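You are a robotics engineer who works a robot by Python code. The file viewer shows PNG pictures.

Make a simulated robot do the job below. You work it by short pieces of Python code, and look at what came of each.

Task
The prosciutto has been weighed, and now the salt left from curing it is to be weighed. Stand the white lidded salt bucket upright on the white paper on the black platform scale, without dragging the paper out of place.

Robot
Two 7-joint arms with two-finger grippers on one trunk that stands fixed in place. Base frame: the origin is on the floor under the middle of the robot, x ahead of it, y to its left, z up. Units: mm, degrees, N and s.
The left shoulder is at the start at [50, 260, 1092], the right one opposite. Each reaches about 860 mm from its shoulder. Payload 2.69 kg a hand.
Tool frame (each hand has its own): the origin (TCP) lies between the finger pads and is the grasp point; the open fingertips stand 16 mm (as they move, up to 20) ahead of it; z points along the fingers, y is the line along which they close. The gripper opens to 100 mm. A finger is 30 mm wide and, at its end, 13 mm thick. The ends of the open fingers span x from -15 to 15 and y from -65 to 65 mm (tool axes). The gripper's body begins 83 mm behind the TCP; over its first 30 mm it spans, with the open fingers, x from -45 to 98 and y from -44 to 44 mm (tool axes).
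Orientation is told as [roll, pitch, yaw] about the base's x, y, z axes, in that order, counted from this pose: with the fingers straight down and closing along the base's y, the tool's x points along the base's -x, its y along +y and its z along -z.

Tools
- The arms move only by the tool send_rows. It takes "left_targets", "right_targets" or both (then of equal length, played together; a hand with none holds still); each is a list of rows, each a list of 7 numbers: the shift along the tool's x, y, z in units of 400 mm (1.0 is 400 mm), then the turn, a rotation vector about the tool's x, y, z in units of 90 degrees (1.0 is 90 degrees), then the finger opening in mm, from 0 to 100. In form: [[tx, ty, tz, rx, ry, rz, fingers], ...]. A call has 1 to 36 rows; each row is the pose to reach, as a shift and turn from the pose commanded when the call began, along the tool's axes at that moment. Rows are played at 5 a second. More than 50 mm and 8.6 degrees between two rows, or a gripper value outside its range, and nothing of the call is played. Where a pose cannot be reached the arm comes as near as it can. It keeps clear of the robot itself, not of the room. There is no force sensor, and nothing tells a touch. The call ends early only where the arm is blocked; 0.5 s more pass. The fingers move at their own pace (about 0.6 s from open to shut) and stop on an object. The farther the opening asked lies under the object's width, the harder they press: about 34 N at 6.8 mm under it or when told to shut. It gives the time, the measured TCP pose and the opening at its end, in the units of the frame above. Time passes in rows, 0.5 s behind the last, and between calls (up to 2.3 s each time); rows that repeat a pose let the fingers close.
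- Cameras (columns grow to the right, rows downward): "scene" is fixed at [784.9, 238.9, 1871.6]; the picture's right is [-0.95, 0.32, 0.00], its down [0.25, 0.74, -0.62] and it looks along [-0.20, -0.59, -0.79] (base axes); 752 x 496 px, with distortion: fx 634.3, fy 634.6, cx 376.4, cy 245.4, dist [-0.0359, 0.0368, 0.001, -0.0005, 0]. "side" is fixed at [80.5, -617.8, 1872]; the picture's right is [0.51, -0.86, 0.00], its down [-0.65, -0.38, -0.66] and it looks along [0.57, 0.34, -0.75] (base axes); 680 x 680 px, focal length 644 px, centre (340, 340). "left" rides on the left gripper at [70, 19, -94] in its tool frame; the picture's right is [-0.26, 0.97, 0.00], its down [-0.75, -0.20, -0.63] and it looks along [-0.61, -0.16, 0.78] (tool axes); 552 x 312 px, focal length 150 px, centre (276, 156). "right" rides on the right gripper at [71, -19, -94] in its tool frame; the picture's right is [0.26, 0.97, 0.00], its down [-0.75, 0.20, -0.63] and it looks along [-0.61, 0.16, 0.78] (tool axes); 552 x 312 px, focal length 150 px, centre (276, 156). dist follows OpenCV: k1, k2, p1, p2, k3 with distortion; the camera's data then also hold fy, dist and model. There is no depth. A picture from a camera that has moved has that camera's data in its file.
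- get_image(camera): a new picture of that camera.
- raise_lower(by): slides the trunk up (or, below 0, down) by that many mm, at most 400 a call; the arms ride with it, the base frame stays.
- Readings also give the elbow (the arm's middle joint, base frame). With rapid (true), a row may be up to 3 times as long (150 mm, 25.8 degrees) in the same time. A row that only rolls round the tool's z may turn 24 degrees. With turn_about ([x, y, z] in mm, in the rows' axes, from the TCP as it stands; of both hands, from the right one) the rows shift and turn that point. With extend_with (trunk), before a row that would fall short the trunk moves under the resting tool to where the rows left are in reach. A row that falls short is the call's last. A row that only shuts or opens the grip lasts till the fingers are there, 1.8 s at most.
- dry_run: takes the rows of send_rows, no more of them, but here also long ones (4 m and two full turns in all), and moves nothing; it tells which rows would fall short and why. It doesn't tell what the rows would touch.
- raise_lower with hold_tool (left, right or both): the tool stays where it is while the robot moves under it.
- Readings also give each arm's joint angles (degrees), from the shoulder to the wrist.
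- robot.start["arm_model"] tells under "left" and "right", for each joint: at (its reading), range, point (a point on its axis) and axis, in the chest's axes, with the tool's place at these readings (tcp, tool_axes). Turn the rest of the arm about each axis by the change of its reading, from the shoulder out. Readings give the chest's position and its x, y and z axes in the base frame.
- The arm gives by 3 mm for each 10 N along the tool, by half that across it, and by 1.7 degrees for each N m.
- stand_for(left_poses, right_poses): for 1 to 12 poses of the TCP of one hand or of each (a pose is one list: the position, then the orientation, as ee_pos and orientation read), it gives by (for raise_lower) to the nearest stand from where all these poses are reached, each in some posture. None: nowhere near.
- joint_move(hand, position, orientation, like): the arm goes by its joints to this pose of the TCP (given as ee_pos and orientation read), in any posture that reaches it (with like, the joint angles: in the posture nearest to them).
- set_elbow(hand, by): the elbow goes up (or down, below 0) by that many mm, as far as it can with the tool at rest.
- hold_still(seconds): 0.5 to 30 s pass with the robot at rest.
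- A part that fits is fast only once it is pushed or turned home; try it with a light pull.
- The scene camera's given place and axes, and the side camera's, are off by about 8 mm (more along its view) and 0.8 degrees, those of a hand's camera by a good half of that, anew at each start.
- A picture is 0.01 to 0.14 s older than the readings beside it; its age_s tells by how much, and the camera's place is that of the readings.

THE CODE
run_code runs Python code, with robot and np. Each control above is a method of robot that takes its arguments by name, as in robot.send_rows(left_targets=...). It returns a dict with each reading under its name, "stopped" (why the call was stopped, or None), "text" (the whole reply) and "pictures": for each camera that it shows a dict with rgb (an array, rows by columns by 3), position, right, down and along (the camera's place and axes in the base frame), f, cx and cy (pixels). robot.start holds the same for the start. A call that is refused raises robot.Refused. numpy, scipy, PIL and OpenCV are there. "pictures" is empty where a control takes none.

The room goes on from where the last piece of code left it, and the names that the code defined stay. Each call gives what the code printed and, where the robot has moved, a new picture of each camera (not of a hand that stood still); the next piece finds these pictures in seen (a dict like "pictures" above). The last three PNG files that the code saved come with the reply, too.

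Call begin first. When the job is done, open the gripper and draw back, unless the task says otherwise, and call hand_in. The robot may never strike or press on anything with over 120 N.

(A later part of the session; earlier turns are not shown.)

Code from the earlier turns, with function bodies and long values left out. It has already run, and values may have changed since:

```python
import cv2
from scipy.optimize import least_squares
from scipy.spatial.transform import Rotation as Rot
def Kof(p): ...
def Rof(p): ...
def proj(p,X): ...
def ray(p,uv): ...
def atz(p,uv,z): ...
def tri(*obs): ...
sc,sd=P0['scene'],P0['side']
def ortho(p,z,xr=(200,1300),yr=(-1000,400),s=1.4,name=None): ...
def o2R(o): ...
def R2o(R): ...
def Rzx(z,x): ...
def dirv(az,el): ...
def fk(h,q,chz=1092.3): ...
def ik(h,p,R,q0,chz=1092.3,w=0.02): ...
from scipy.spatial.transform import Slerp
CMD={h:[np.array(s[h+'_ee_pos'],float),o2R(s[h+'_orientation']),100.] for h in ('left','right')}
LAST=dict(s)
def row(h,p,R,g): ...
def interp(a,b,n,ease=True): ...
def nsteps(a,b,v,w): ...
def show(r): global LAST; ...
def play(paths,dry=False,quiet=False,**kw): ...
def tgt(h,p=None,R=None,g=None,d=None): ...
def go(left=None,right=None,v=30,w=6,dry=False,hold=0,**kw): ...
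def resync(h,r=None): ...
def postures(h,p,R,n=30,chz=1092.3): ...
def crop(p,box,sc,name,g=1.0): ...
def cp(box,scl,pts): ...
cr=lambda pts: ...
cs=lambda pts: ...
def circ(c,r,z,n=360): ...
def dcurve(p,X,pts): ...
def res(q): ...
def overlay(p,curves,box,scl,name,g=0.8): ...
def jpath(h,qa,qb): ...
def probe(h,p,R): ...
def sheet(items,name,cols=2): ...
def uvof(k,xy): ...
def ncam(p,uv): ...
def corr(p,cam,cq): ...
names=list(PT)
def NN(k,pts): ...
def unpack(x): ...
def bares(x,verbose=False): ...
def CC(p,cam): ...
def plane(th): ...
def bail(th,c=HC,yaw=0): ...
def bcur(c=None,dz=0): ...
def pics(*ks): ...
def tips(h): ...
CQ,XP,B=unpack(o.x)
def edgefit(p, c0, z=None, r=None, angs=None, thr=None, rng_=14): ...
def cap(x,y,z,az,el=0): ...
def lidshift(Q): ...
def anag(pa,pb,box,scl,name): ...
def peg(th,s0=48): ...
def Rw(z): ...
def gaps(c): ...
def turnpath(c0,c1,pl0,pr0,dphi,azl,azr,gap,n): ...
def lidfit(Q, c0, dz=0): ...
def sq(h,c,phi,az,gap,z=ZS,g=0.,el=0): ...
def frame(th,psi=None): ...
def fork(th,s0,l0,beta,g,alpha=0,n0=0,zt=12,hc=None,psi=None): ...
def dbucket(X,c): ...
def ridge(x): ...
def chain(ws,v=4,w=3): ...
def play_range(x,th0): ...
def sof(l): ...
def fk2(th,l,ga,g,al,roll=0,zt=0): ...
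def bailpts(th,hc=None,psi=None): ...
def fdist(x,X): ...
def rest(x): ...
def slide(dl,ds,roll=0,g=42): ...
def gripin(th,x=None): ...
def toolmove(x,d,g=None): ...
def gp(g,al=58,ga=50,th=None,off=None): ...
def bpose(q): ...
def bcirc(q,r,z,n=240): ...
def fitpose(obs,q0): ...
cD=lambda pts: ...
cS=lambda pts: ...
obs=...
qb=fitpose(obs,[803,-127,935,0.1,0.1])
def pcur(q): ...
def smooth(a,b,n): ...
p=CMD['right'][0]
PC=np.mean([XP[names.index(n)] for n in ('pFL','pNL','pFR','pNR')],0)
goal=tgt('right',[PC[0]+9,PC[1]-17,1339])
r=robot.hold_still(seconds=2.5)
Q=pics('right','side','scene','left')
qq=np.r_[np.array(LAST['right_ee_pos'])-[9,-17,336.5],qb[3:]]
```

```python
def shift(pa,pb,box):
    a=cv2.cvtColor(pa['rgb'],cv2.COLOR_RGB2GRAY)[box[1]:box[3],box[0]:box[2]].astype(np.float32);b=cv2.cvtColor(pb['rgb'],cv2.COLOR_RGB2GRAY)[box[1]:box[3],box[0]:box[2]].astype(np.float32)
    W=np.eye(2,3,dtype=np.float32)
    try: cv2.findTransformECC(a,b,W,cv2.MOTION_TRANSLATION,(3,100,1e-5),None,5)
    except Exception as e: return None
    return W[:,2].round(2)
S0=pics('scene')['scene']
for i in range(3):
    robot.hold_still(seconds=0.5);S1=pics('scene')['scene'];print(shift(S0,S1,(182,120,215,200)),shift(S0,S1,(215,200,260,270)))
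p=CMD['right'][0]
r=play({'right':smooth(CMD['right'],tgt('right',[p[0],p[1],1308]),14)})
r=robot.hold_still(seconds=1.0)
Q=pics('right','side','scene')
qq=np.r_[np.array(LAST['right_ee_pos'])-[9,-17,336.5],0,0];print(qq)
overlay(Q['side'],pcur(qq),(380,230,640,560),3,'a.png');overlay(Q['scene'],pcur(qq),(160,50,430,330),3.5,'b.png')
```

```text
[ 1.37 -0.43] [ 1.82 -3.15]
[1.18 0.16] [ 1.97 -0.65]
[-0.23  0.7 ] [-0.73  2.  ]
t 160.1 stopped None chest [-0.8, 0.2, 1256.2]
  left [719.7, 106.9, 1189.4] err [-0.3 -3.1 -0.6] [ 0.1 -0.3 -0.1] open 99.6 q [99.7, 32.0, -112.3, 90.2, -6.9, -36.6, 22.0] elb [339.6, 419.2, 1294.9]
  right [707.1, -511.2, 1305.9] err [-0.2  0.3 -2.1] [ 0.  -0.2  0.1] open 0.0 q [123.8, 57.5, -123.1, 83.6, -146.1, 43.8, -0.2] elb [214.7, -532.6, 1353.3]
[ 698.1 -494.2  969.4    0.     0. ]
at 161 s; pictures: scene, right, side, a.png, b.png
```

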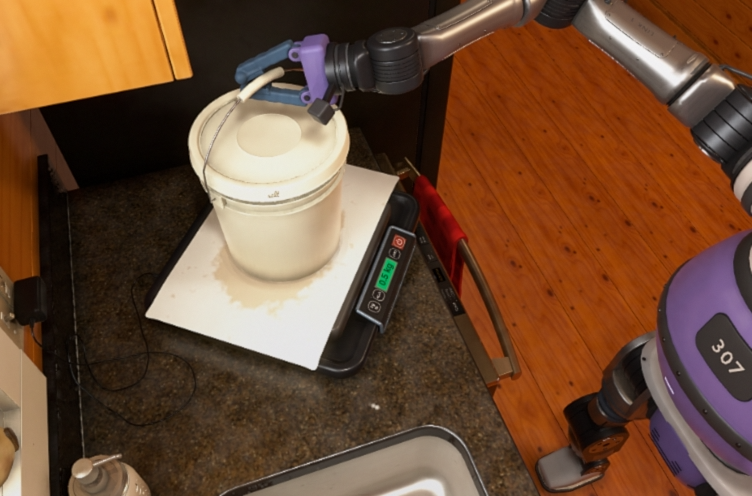

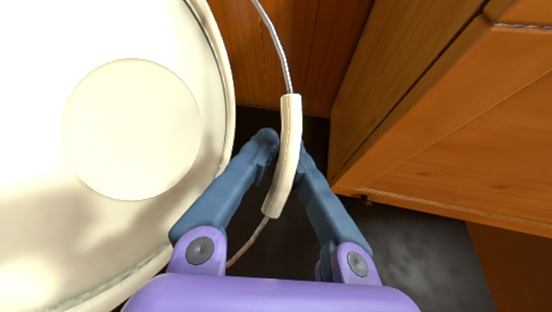

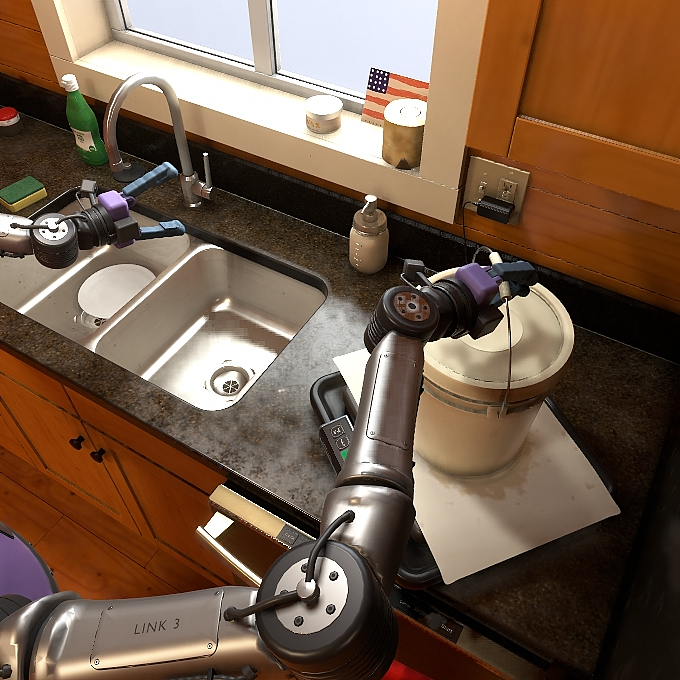

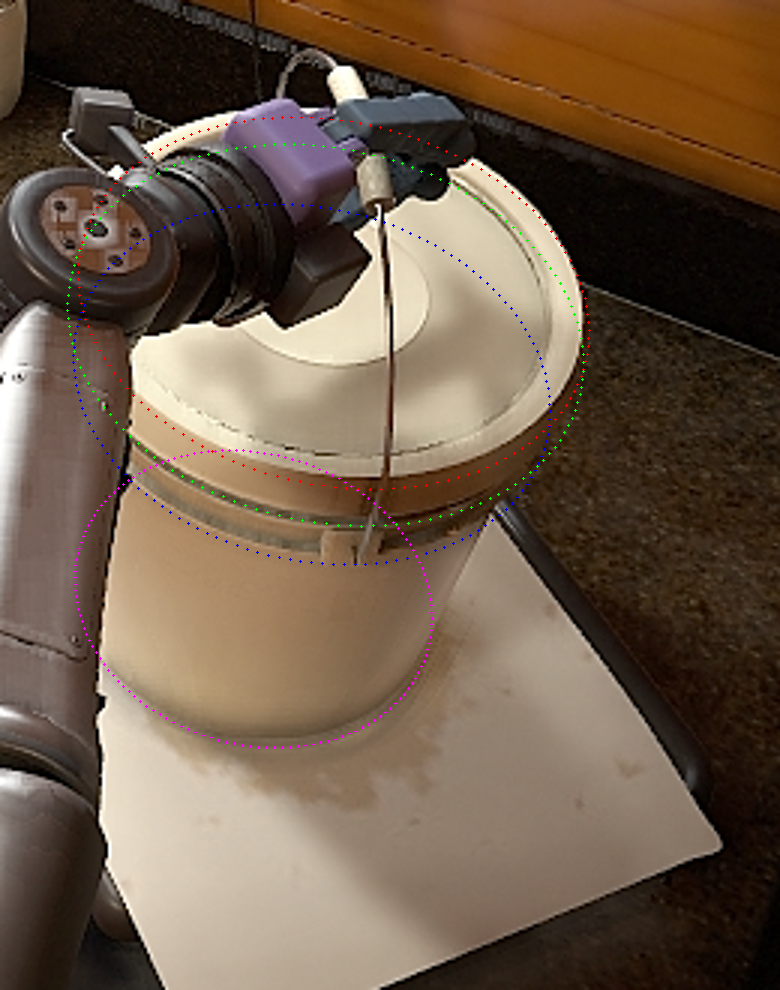

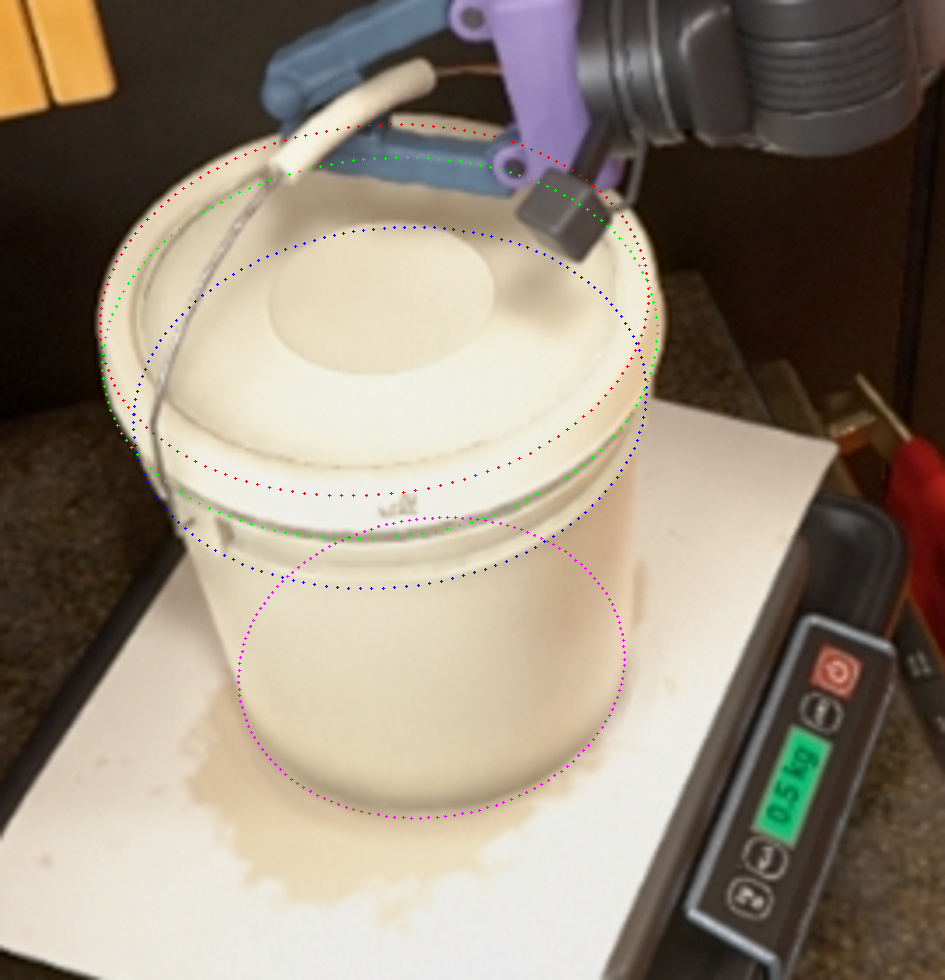

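```python
cD=lambda pts:cp((380,230),3,pts);cS=lambda pts:cp((160,50),3.5,pts)
obs=[(Q['side'],B[2],B[3],cD([(170,425),(250,462),(340,477),(450,465),(540,412),(582,320),(555,235),(490,170),(200,120)])),
(Q['side'],B[4],B[5],cD([(200,478),(280,508),(400,518),(480,495)])),
(Q['scene'],B[2],B[3],cS([(99,320),(125,230),(190,163),(260,128),(430,112),(640,235)])),
(Q['scene'],B[4],B[5],cS([(250,515),(350,536),(480,515),(580,455),(664,320)]))]
qf=fitpose(obs,[698,-494,974,0.1,0.1])
def f2(x): return np.concatenate([dcurve(p,bcirc([*x,0,0],r_,z_),pts) for p,r_,z_,pts in obs])
o=least_squares(f2,qf[:3],loss='soft_l1');print(o.x,o.fun.round(1));qf=np.r_[o.x,0,0]
for nm,pa_,boxes in (('scene',sc,[(245,135,270,160),(385,165,410,190),(135,300,165,330)]),('side',sd,[(600,495,630,525),(435,570,460,595),(325,348,345,372)])):
    print(nm,[shift(pa_,Q[nm],b) for b in boxes])
Cg=qf[:2];HCg=np.r_[Cg,qf[2]+203.9]
overlay(Q['right'],pcur(qf)[:1]+[bail(88,HCg,-63)],(30,0,390,312),3,'a.png');overlay(Q['side'],pcur(qf)+[bail(88,HCg,-63)],(380,230,640,560),3,'b.png');overlay(Q['scene'],pcur(qf)+[bail(88,HCg,-63)],(160,30,430,310),3.5,'c.png')
```

```text
pose [ 6.998e+02 -4.972e+02  9.773e+02 -1.400e+00 -8.000e-01] res [ 0.5  0.4 -0.2 -0.4 -1.4 -1.7 -2.3 -2.2  0.1 -0.8  0.1  1.8  1.6  0.6
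  0.6  1.5  1.6 -0.  -0.9 -0.2  0.8 -0.5 -2.9  0.5]
[ 696.32375137 -491.0628654   976.61027349] [ 1.4  0.8 -0.3 -1.1 -2.1 -1.1 -0.8 -0.7 -0.2 -0.3  0.3  1.5  1.   0.8
  1.9  3.3  3.4  1.2 -1.  -0.1  1.4  0.5 -2.1  0.3]
scene [None, array([-0.06,  0.02], dtype=float32), array([  3.48, -15.96], dtype=float32)]
side [array([-0.03, -0.03], dtype=float32), array([-0.02, -0.04], dtype=float32), array([-0.01,  0.04], dtype=float32)]
at 161 s; pictures: a.png, b.png, c.png
```

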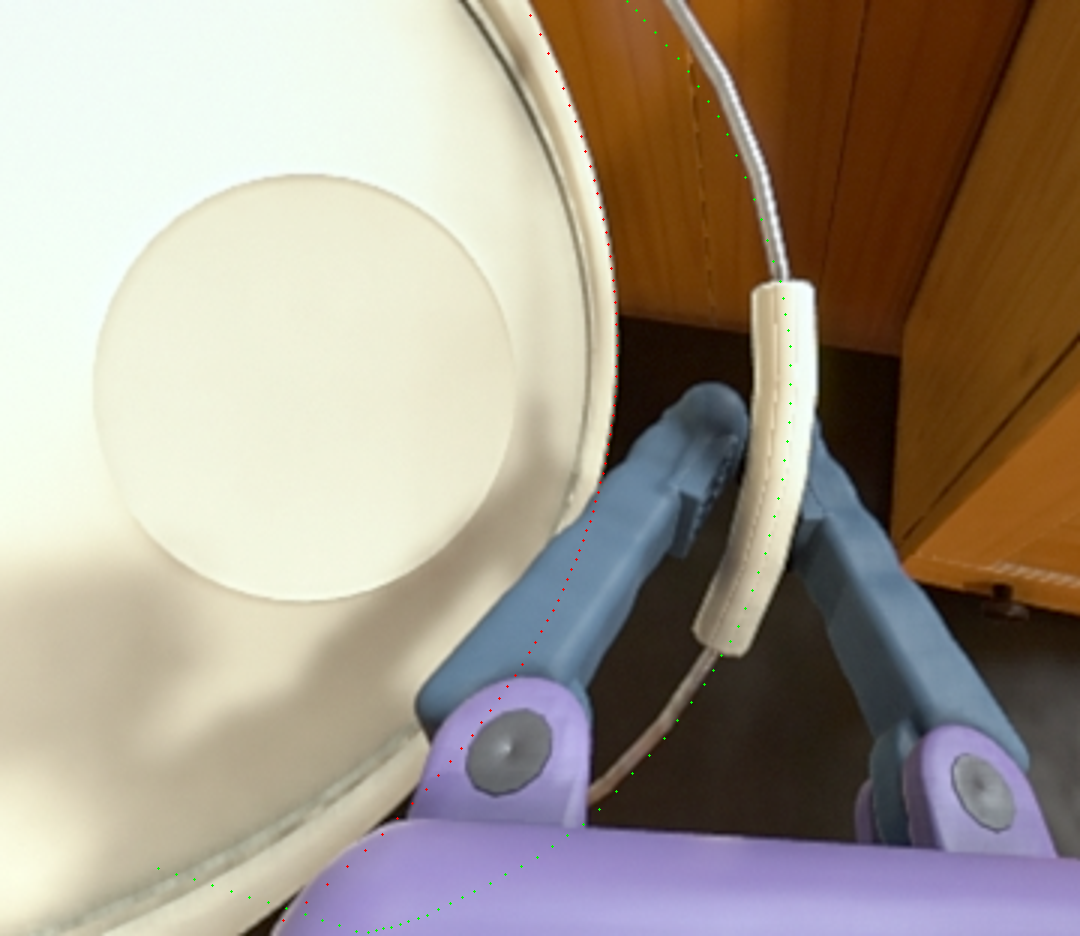

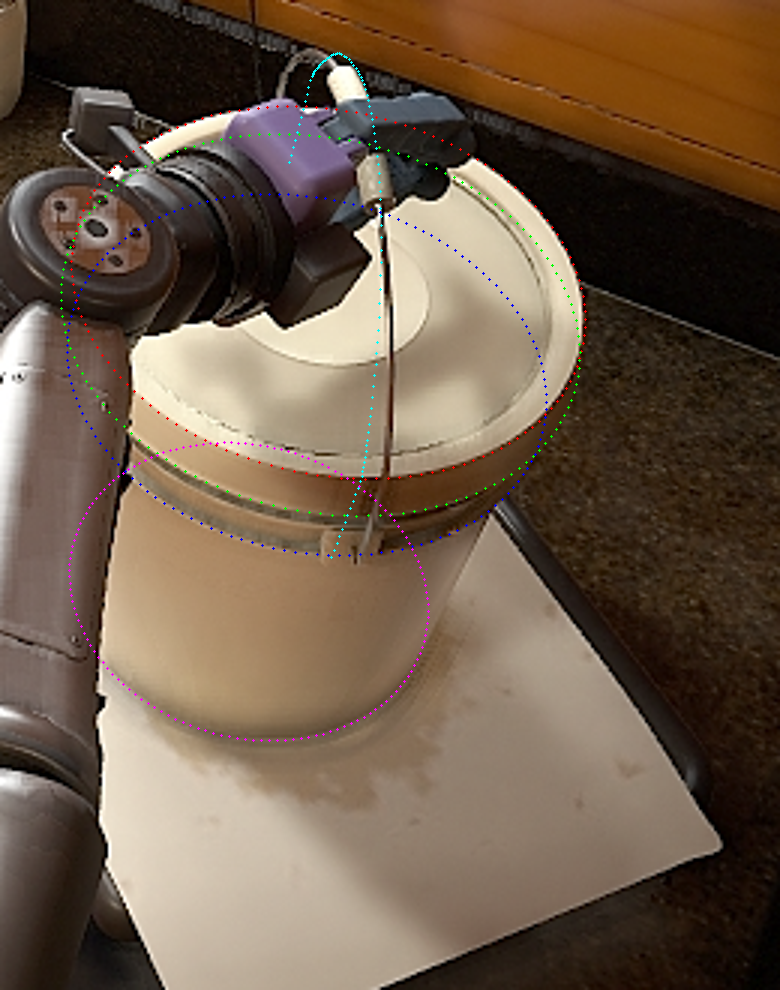

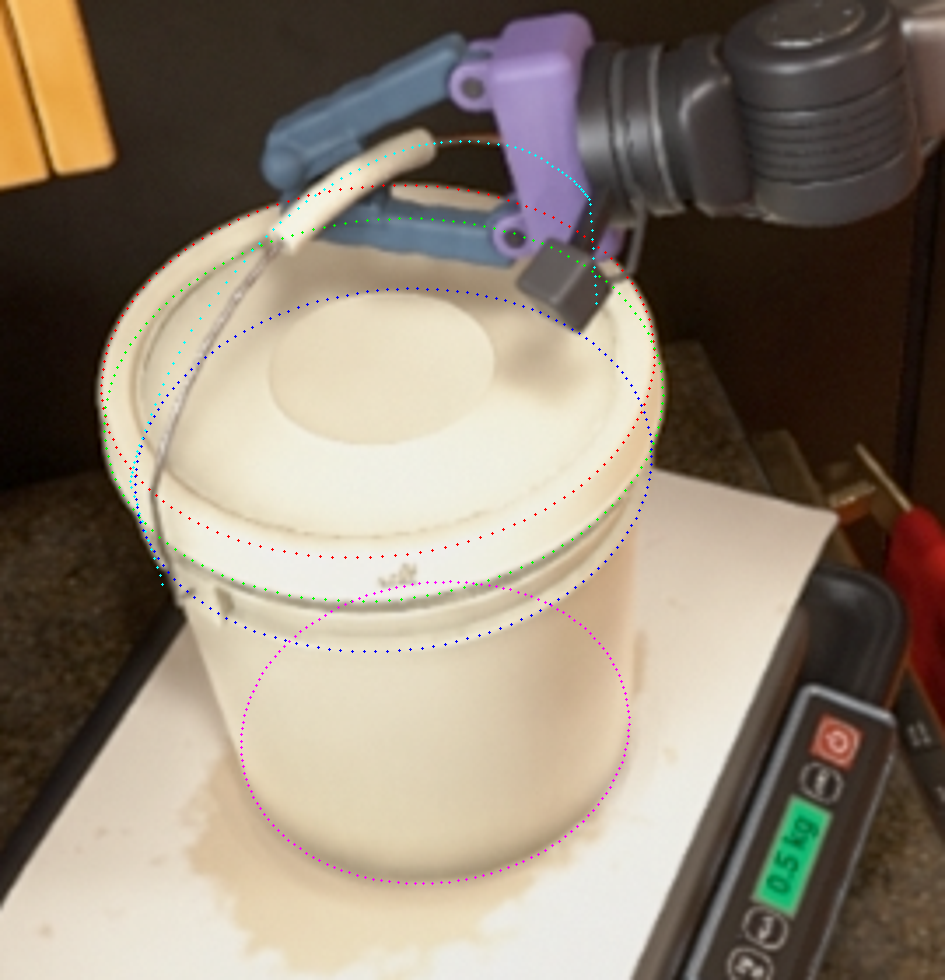

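```python
PSI=-58.;HCd=HCg.copy();Cd=Cg.copy();gripin(88)
Qd=Q
u,v,_=frame(0);x3=CMD['right']
def arcd(th): return u*138*(np.cos(np.radians(th))-np.cos(np.radians(88)))+np.array([0,0,138*(np.sin(np.radians(th))-np.sin(np.radians(88)))])
pth=[[x3[0]+arcd(t)+[0,0,2.0*min(1,(88-t)/3)],x3[1],0.] for t in np.linspace(88,76,10)[1:]]
r=play({'right':pth})
Q=pics('right','side','scene')
print('bucket shift px',shift(Qd['scene'],Q['scene'],(215,220,345,290)),shift(Qd['side'],Q['side'],(440,400,560,490)))
overlay(Q['right'],pcur(qf)[:1]+[bail(76,HCg,PSI)],(30,0,390,312),3,'a.png');overlay(Q['scene'],pcur(qf)+[bail(76,HCg,PSI)],(160,30,430,310),3.5,'c.png')
```

```text
l 30 [-12.    2.5 -32.2]
  l 20 [ -3.2   4.  -26.7]
  l 10 [  4.3   4.5 -21.8]
  l 0 [ 13.    4.9 -15.9]
  l -10 [21.5  4.  -9.8]
  l -20 [28.7  3.  -4.6]
t 163.2 stopped None chest [-0.7, 0.2, 1256.2]
  left [719.8, 106.9, 1189.5] err [-0.2 -3.1 -0.5] [ 0.1 -0.3 -0.1] open 99.6 q [99.7, 32.0, -112.3, 90.2, -6.8, -36.6, 22.0] elb [339.6, 419.2, 1294.9]
  right [722.0, -534.8, 1306.3] err [-0.4  0.9  0.3] [ 0.  -0.2  0.1] open 0.0 q [122.0, 56.4, -122.9, 77.1, -144.0, 38.9, -2.9] elb [222.4, -527.2, 1351.8]
bucket shift px [0.01 0.  ] [0.1  0.06]
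at 163 s; pictures: scene, right, side, a.png, c.png
```

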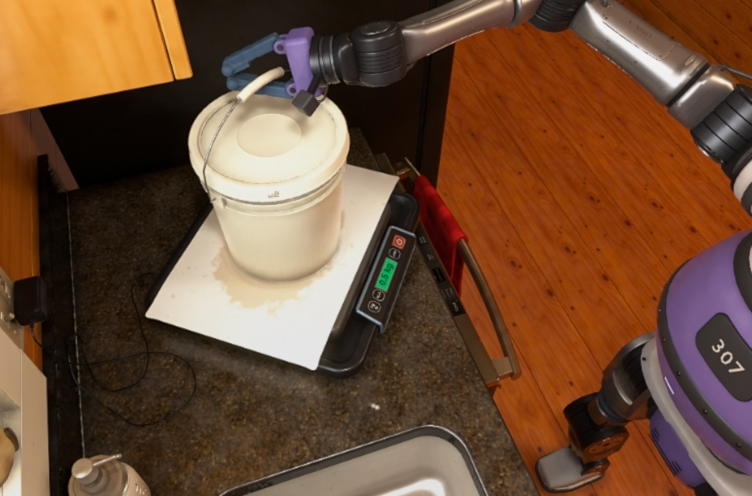

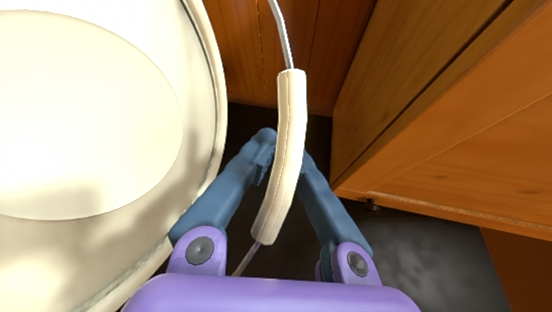

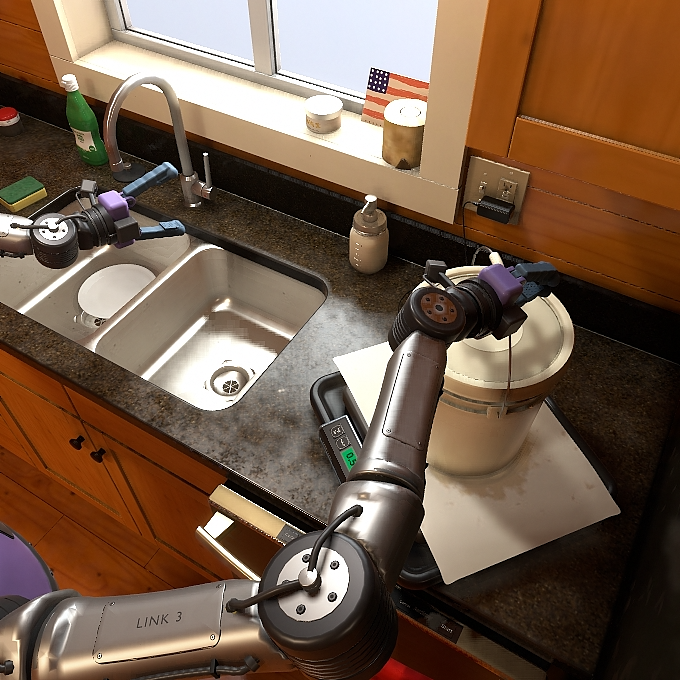

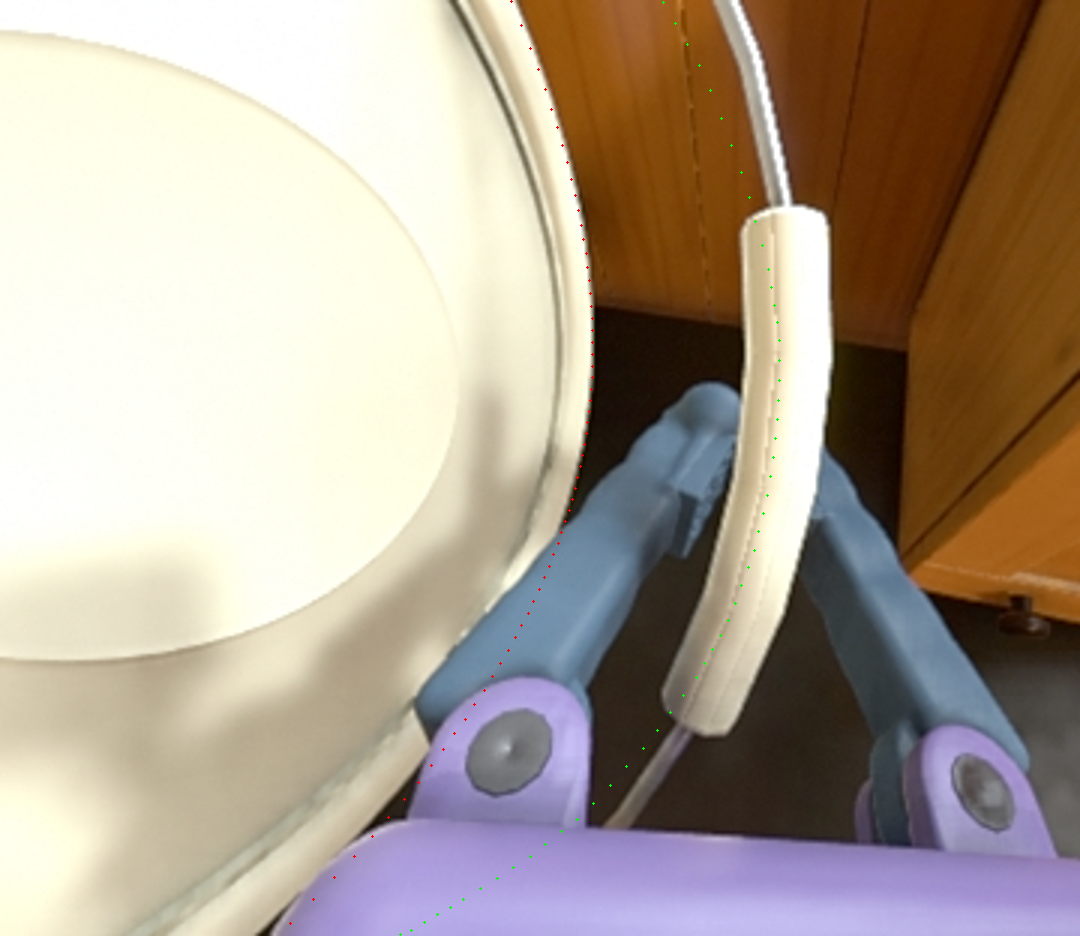

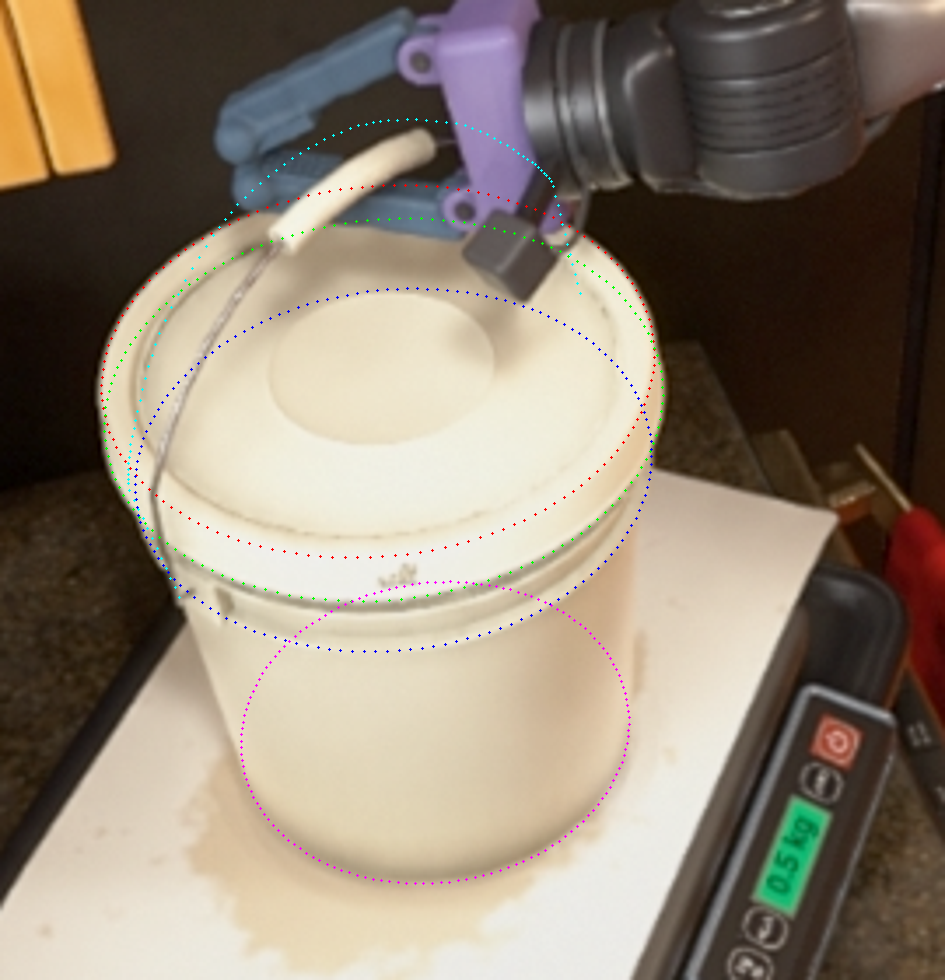

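```python
x4=CMD['right']
X,rad,pr=bailpts(89)
for dz in (0,-20,-40,-60,-80,-100):
    D,Y=fdist(toolmove(x4,[0,3,dz],70),X);print(dz,(D-rad).min(1).round(1),end='; ')
r=play({'right':[toolmove(x4,[0,1,0],35),toolmove(x4,[0,2,0],70),toolmove(x4,[0,3,0],70),toolmove(x4,[0,3,0],70)]},quiet=True)
r=go(right=toolmove(x4,[0,3,-130],70),v=10)
Qe=pics('right','side','scene')
r=robot.hold_still(seconds=15)
Q=pics('right','side','scene')
print('bucket shift px',shift(Qd['scene'],Q['scene'],(215,220,345,290)),'grip shift px',shift(Qe['scene'],Q['scene'],(225,55,295,110)))
anag(Qe['right'],Q['right'],(100,20,400,280),3,'a.png')
```

```text
0 [10.  25.9]; -20 [13.1 29.5]; -40 [15.3 28.4]; -60 [14.7 31.6]; -80 [17.8 35.5]; -100 [22.3 42.7]; t 167.4 stopped None chest [-0.9, 0.2, 1256.2]
  left [719.6, 106.9, 1189.6] err [-0.4 -3.1 -0.4] [ 0.1 -0.3 -0.1] open 99.6 q [99.7, 32.0, -112.3, 90.2, -6.8, -36.6, 22.0] elb [339.6, 419.2, 1294.9]
  right [603.6, -488.3, 1336.9] err [-1.7 -0.1  0.1] [ 0.  -0.2  0.1] open 70.0 q [134.6, 71.7, -120.9, 107.2, -144.5, 58.2, -6.4] elb [140.8, -567.9, 1333.9]
bucket shift px [-0.    0.01] grip shift px [ 0.01 -0.  ]
at 182 s; pictures: scene, right, side, a.png
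```

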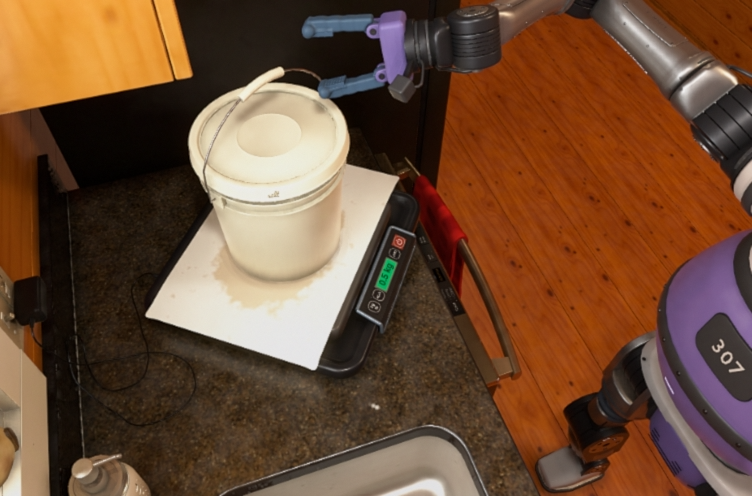

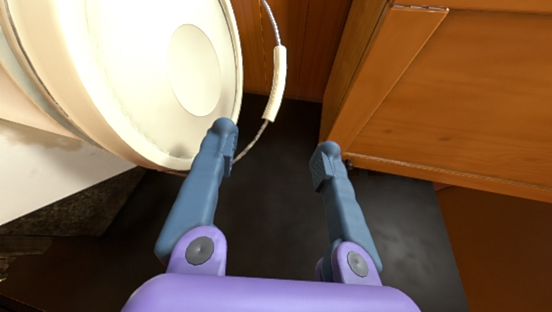

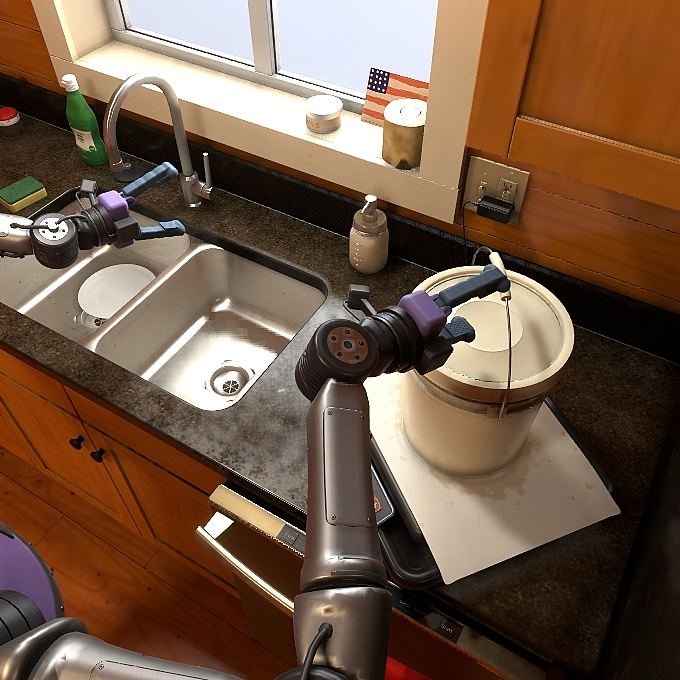

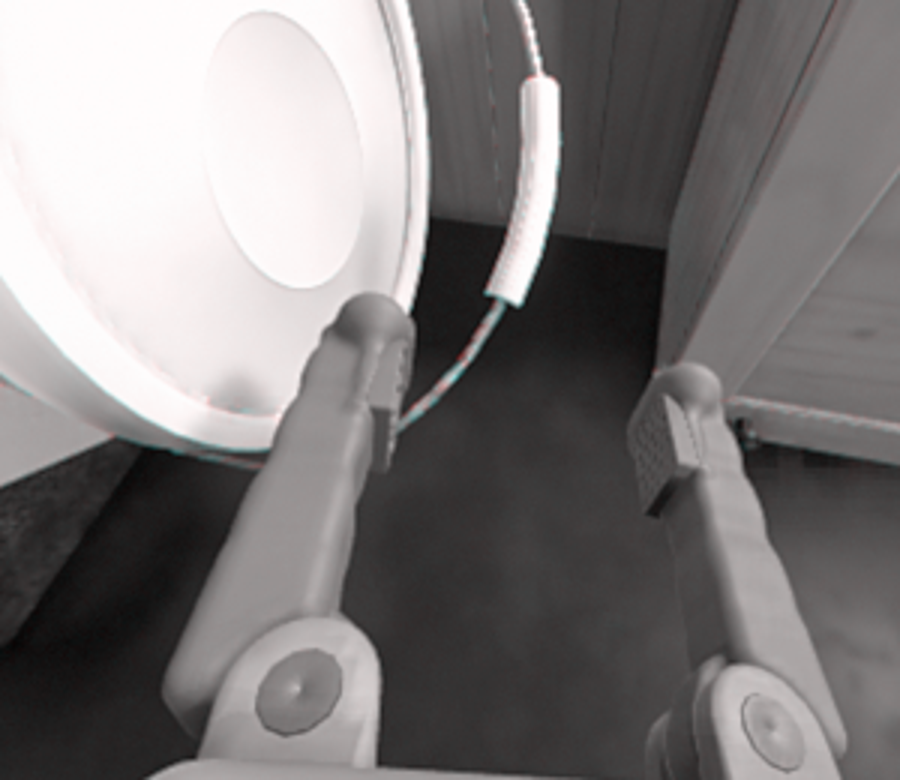

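```python
import inspect
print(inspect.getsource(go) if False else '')
print({k:(np.round(v[0],1) if isinstance(v,(list,tuple)) else v) for k,v in CMD.items()} if isinstance(CMD,dict) else CMD)
try:
    r=go(right=tgt('right',[520,-400,1360],g=100),v=20,dry=True)
    print(r if not isinstance(r,dict) else r.get('text'))
except Exception as e:
    print('ERR',e)
```

```text
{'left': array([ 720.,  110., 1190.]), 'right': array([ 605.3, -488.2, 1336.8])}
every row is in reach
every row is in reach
at 182 s; pictures: scene, side
```

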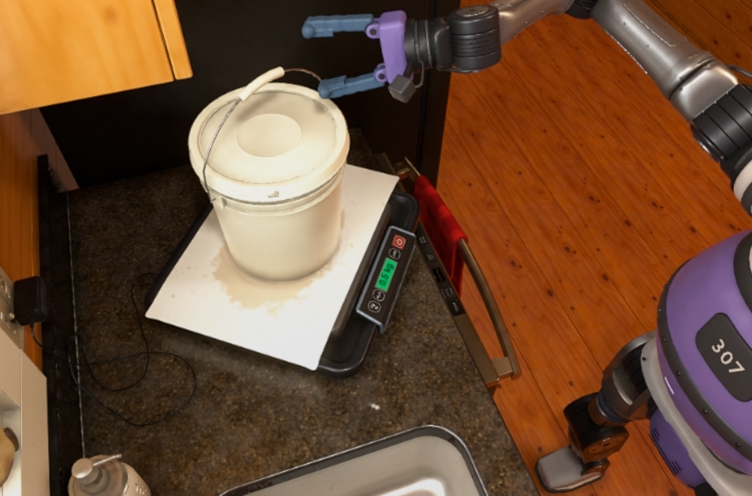

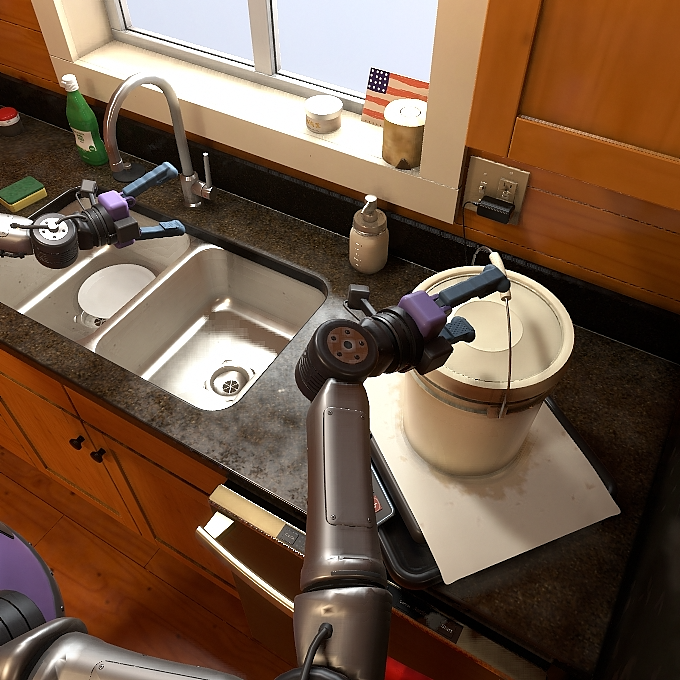

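```python
r=go(right=tgt('right',[540,-445,1355],g=70),v=15)
r=go(right=tgt('right',[490,-380,1365],g=100),v=20)
print(r.get('text') if isinstance(r,dict) else r)
r=go(left=tgt('left',[620,150,1230]),v=20)
print(r.get('text') if isinstance(r,dict) else r)
```

```text
t 184.1 stopped None chest [1.2, -0.8, 1256.1]
  left [719.7, 107.0, 1189.5] err [-0.3 -3.  -0.5] [ 0.1 -0.3 -0.1] open 99.6 q [99.6, 32.0, -112.3, 90.2, -6.9, -36.6, 22.0] elb [339.6, 419.2, 1294.9]
  right [537.7, -445.1, 1354.9] err [-2.3 -0.1 -0.1] [ 0.  -0.2  0.1] open 70.0 q [141.1, 75.9, -118.9, 121.6, -141.4, 70.7, -6.7] elb [118.2, -576.9, 1325.4]
t 185.4 stopped None chest [0.6, -0.3, 1257.8]
  left [719.6, 107.0, 1189.5] err [-0.4 -3.  -0.5] [ 0.1 -0.3 -0.1] open 99.6 q [99.5, 32.0, -112.3, 90.2, -7.1, -36.6, 22.1] elb [338.5, 418.3, 1298.3]
  right [489.2, -379.0, 1366.2] err [-0.8  1.   1.2] [ 0.  -0.2  0.1] open 100.1 q [144.8, 71.0, -116.4, 132.4, -136.9, 83.8, 0.8] elb [126.7, -565.8, 1355.1]
clock: 185.4
left_ee_pos: [719.6, 107.0, 1189.5]
left_orientation: [85.2, 0.2, -110.1]
left_opening: 99.6
left_joint angles: [99.5, 32.0, -112.3, 90.2, -7.1, -36.6, 22.1]
left_elbow: [338.5, 418.3, 1298.3]
right_ee_pos: [489.2, -379.0, 1366.2]
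right_orientation: [77.6, 10.5, -114.5]
right_opening: 100.1
right_joint angles: [144.8, 71.0, -116.4, 132.4, -136.9, 83.8, 0.8]
right_elbow: [126.7, -565.8, 1355.1]
right joints allow a turn about the tool's z of: [180.0, -180.0]
trunk travel left (down, up): [-315.0, 8.0]
chest position: [0.6, -0.3, 1257.8]
chest axes: [[1.0, 0.0, 0.0001], [0.0, 1.0, -0.0002], [-0.0001, 0.0002, 1.0]]
t 187.0 stopped None chest [-0.5, -0.3, 1258.9]
  left [618.5, 146.3, 1229.2] err [-1.5 -3.7 -0.8] [ 0.1 -0.3 -0.1] open 99.6 q [108.7, 47.1, -114.6, 115.6, -1.1, -45.2, 16.0] elb [276.5, 487.6, 1325.8]
  right [490.0, -379.5, 1365.7] err [0.  0.5 0.7] [ 0.  -0.2  0.1] open 100.1 q [144.7, 71.1, -116.5, 132.5, -137.0, 83.7, 0.9] elb [126.7, -565.8, 1355.1]
clock: 187.0
left_ee_pos: [618.5, 146.3, 1229.2]
left_orientation: [85.2, 0.2, -110.1]
left_opening: 99.6
left_joint angles: [108.7, 47.1, -114.6, 115.6, -1.1, -45.2, 16.0]
left_elbow: [276.5, 487.6, 1325.8]
right_ee_pos: [490.0, -379.5, 1365.7]
right_orientation: [77.6, 10.5, -114.5]
right_opening: 100.1
right_joint angles: [144.7, 71.1, -116.5, 132.5, -137.0, 83.7, 0.9]
right_elbow: [126.7, -565.8, 1355.1]
left joints allow a turn about the tool's z of: [220.0, -270.0]
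trunk travel left (down, up): [-315.0, 8.0]
chest position: [-0.5, -0.3, 1258.9]
chest axes: [[1.0, 0.0, 0.0002], [0.0, 1.0, 0.0], [-0.0002, 0.0, 1.0]]
at 187 s; pictures: scene, right, left, side
```

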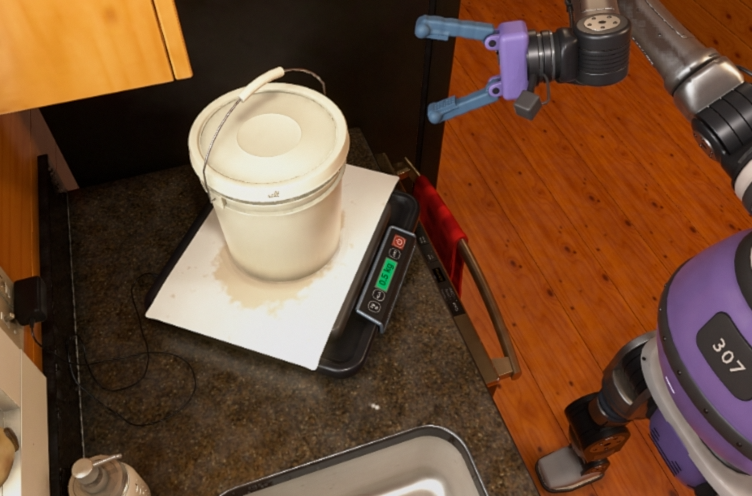

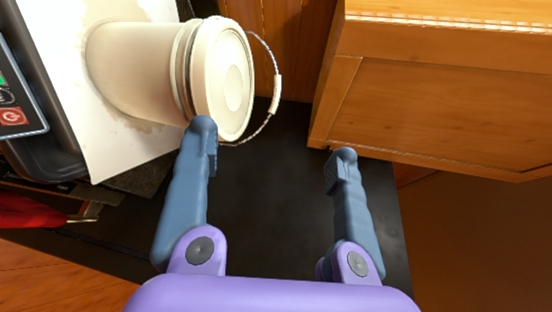

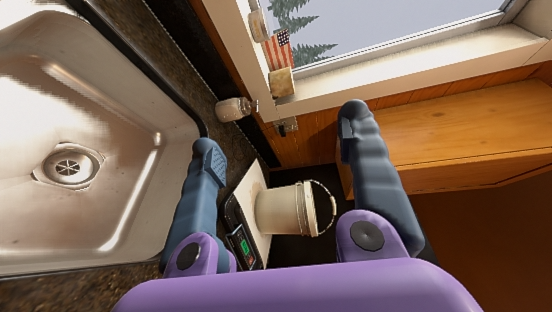

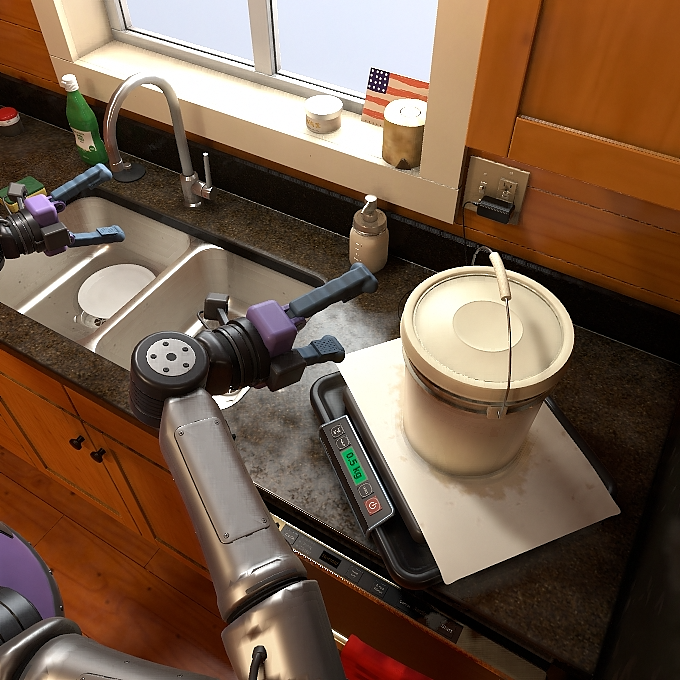

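```python
from PIL import Image
robot.hold_still(seconds=3)
a=robot.get_image(camera='scene')['pictures']['scene']['rgb']
b=robot.get_image(camera='side')['pictures']['side']['rgb']
s0=robot.start['pictures']['scene']['rgb']; d0=robot.start['pictures']['side']['rgb']
Image.fromarray(np.hstack([s0,a]).astype(np.uint8)).save('final_scene.png')
Image.fromarray(np.hstack([d0,b]).astype(np.uint8)).save('final_side.png')
```

```text
at 190 s; pictures: scene, side, final_scene.png, final_side.png
```

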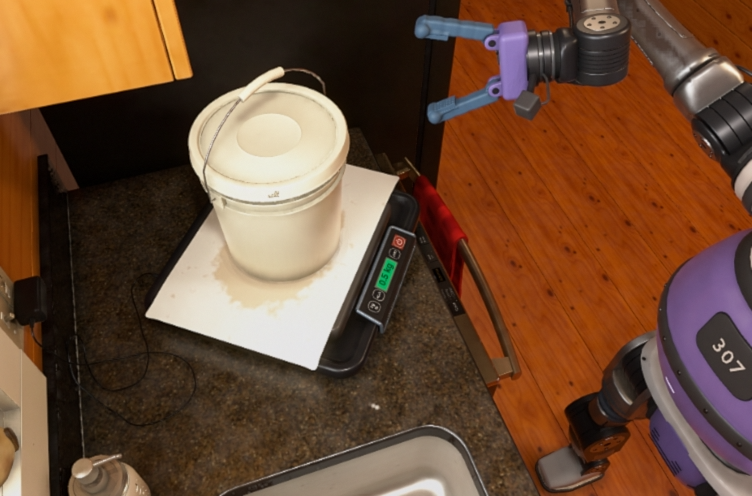

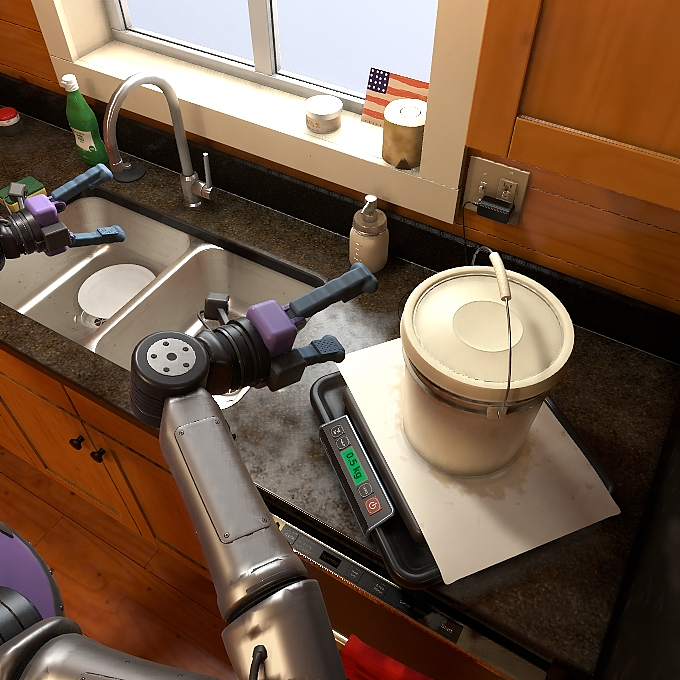

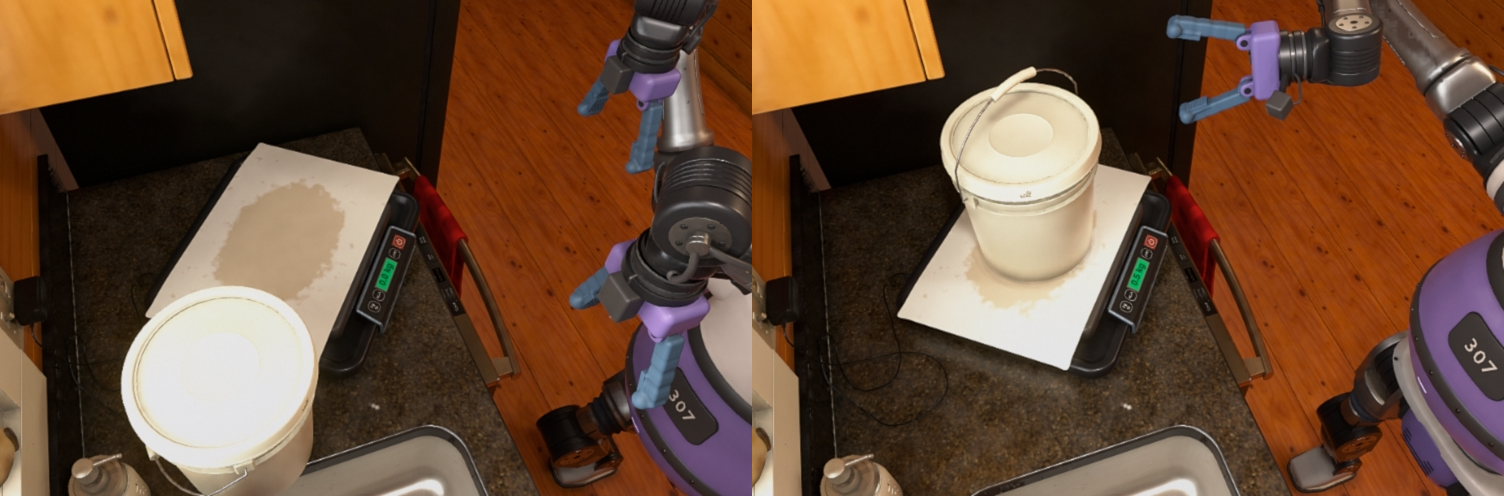

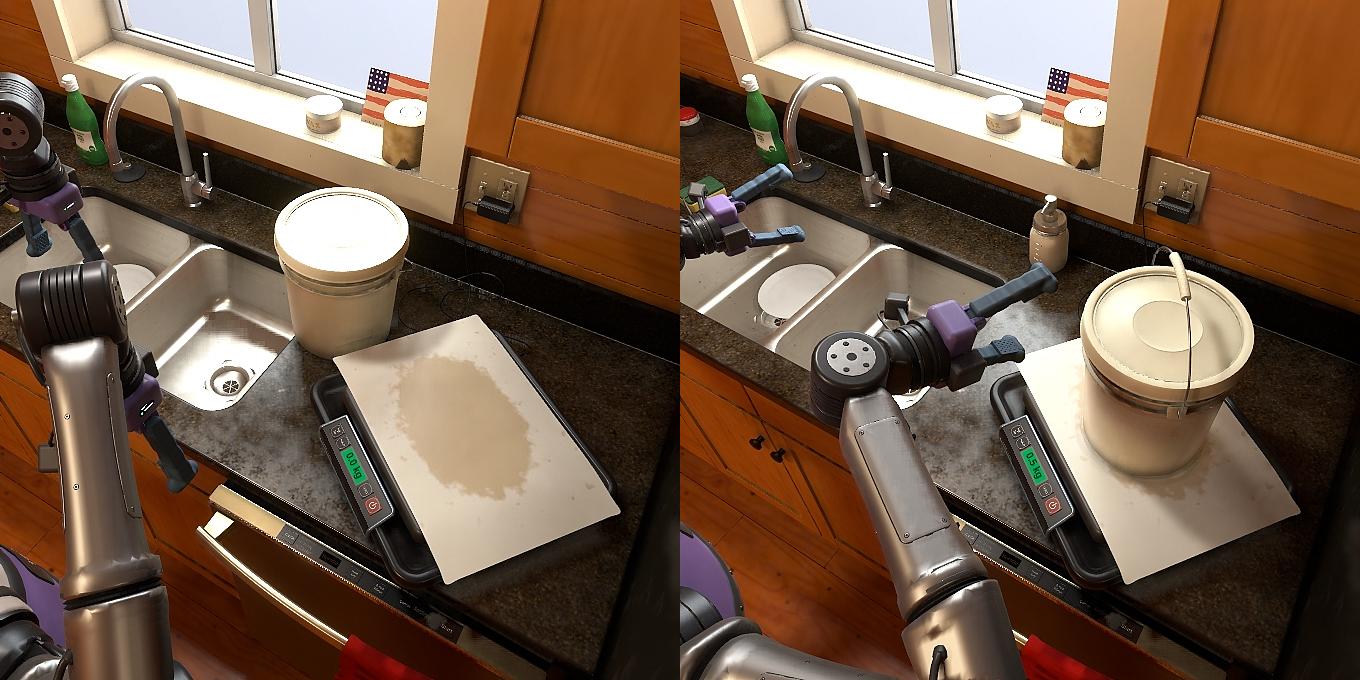

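Request:
hand_in()

```text
Handed in.
```

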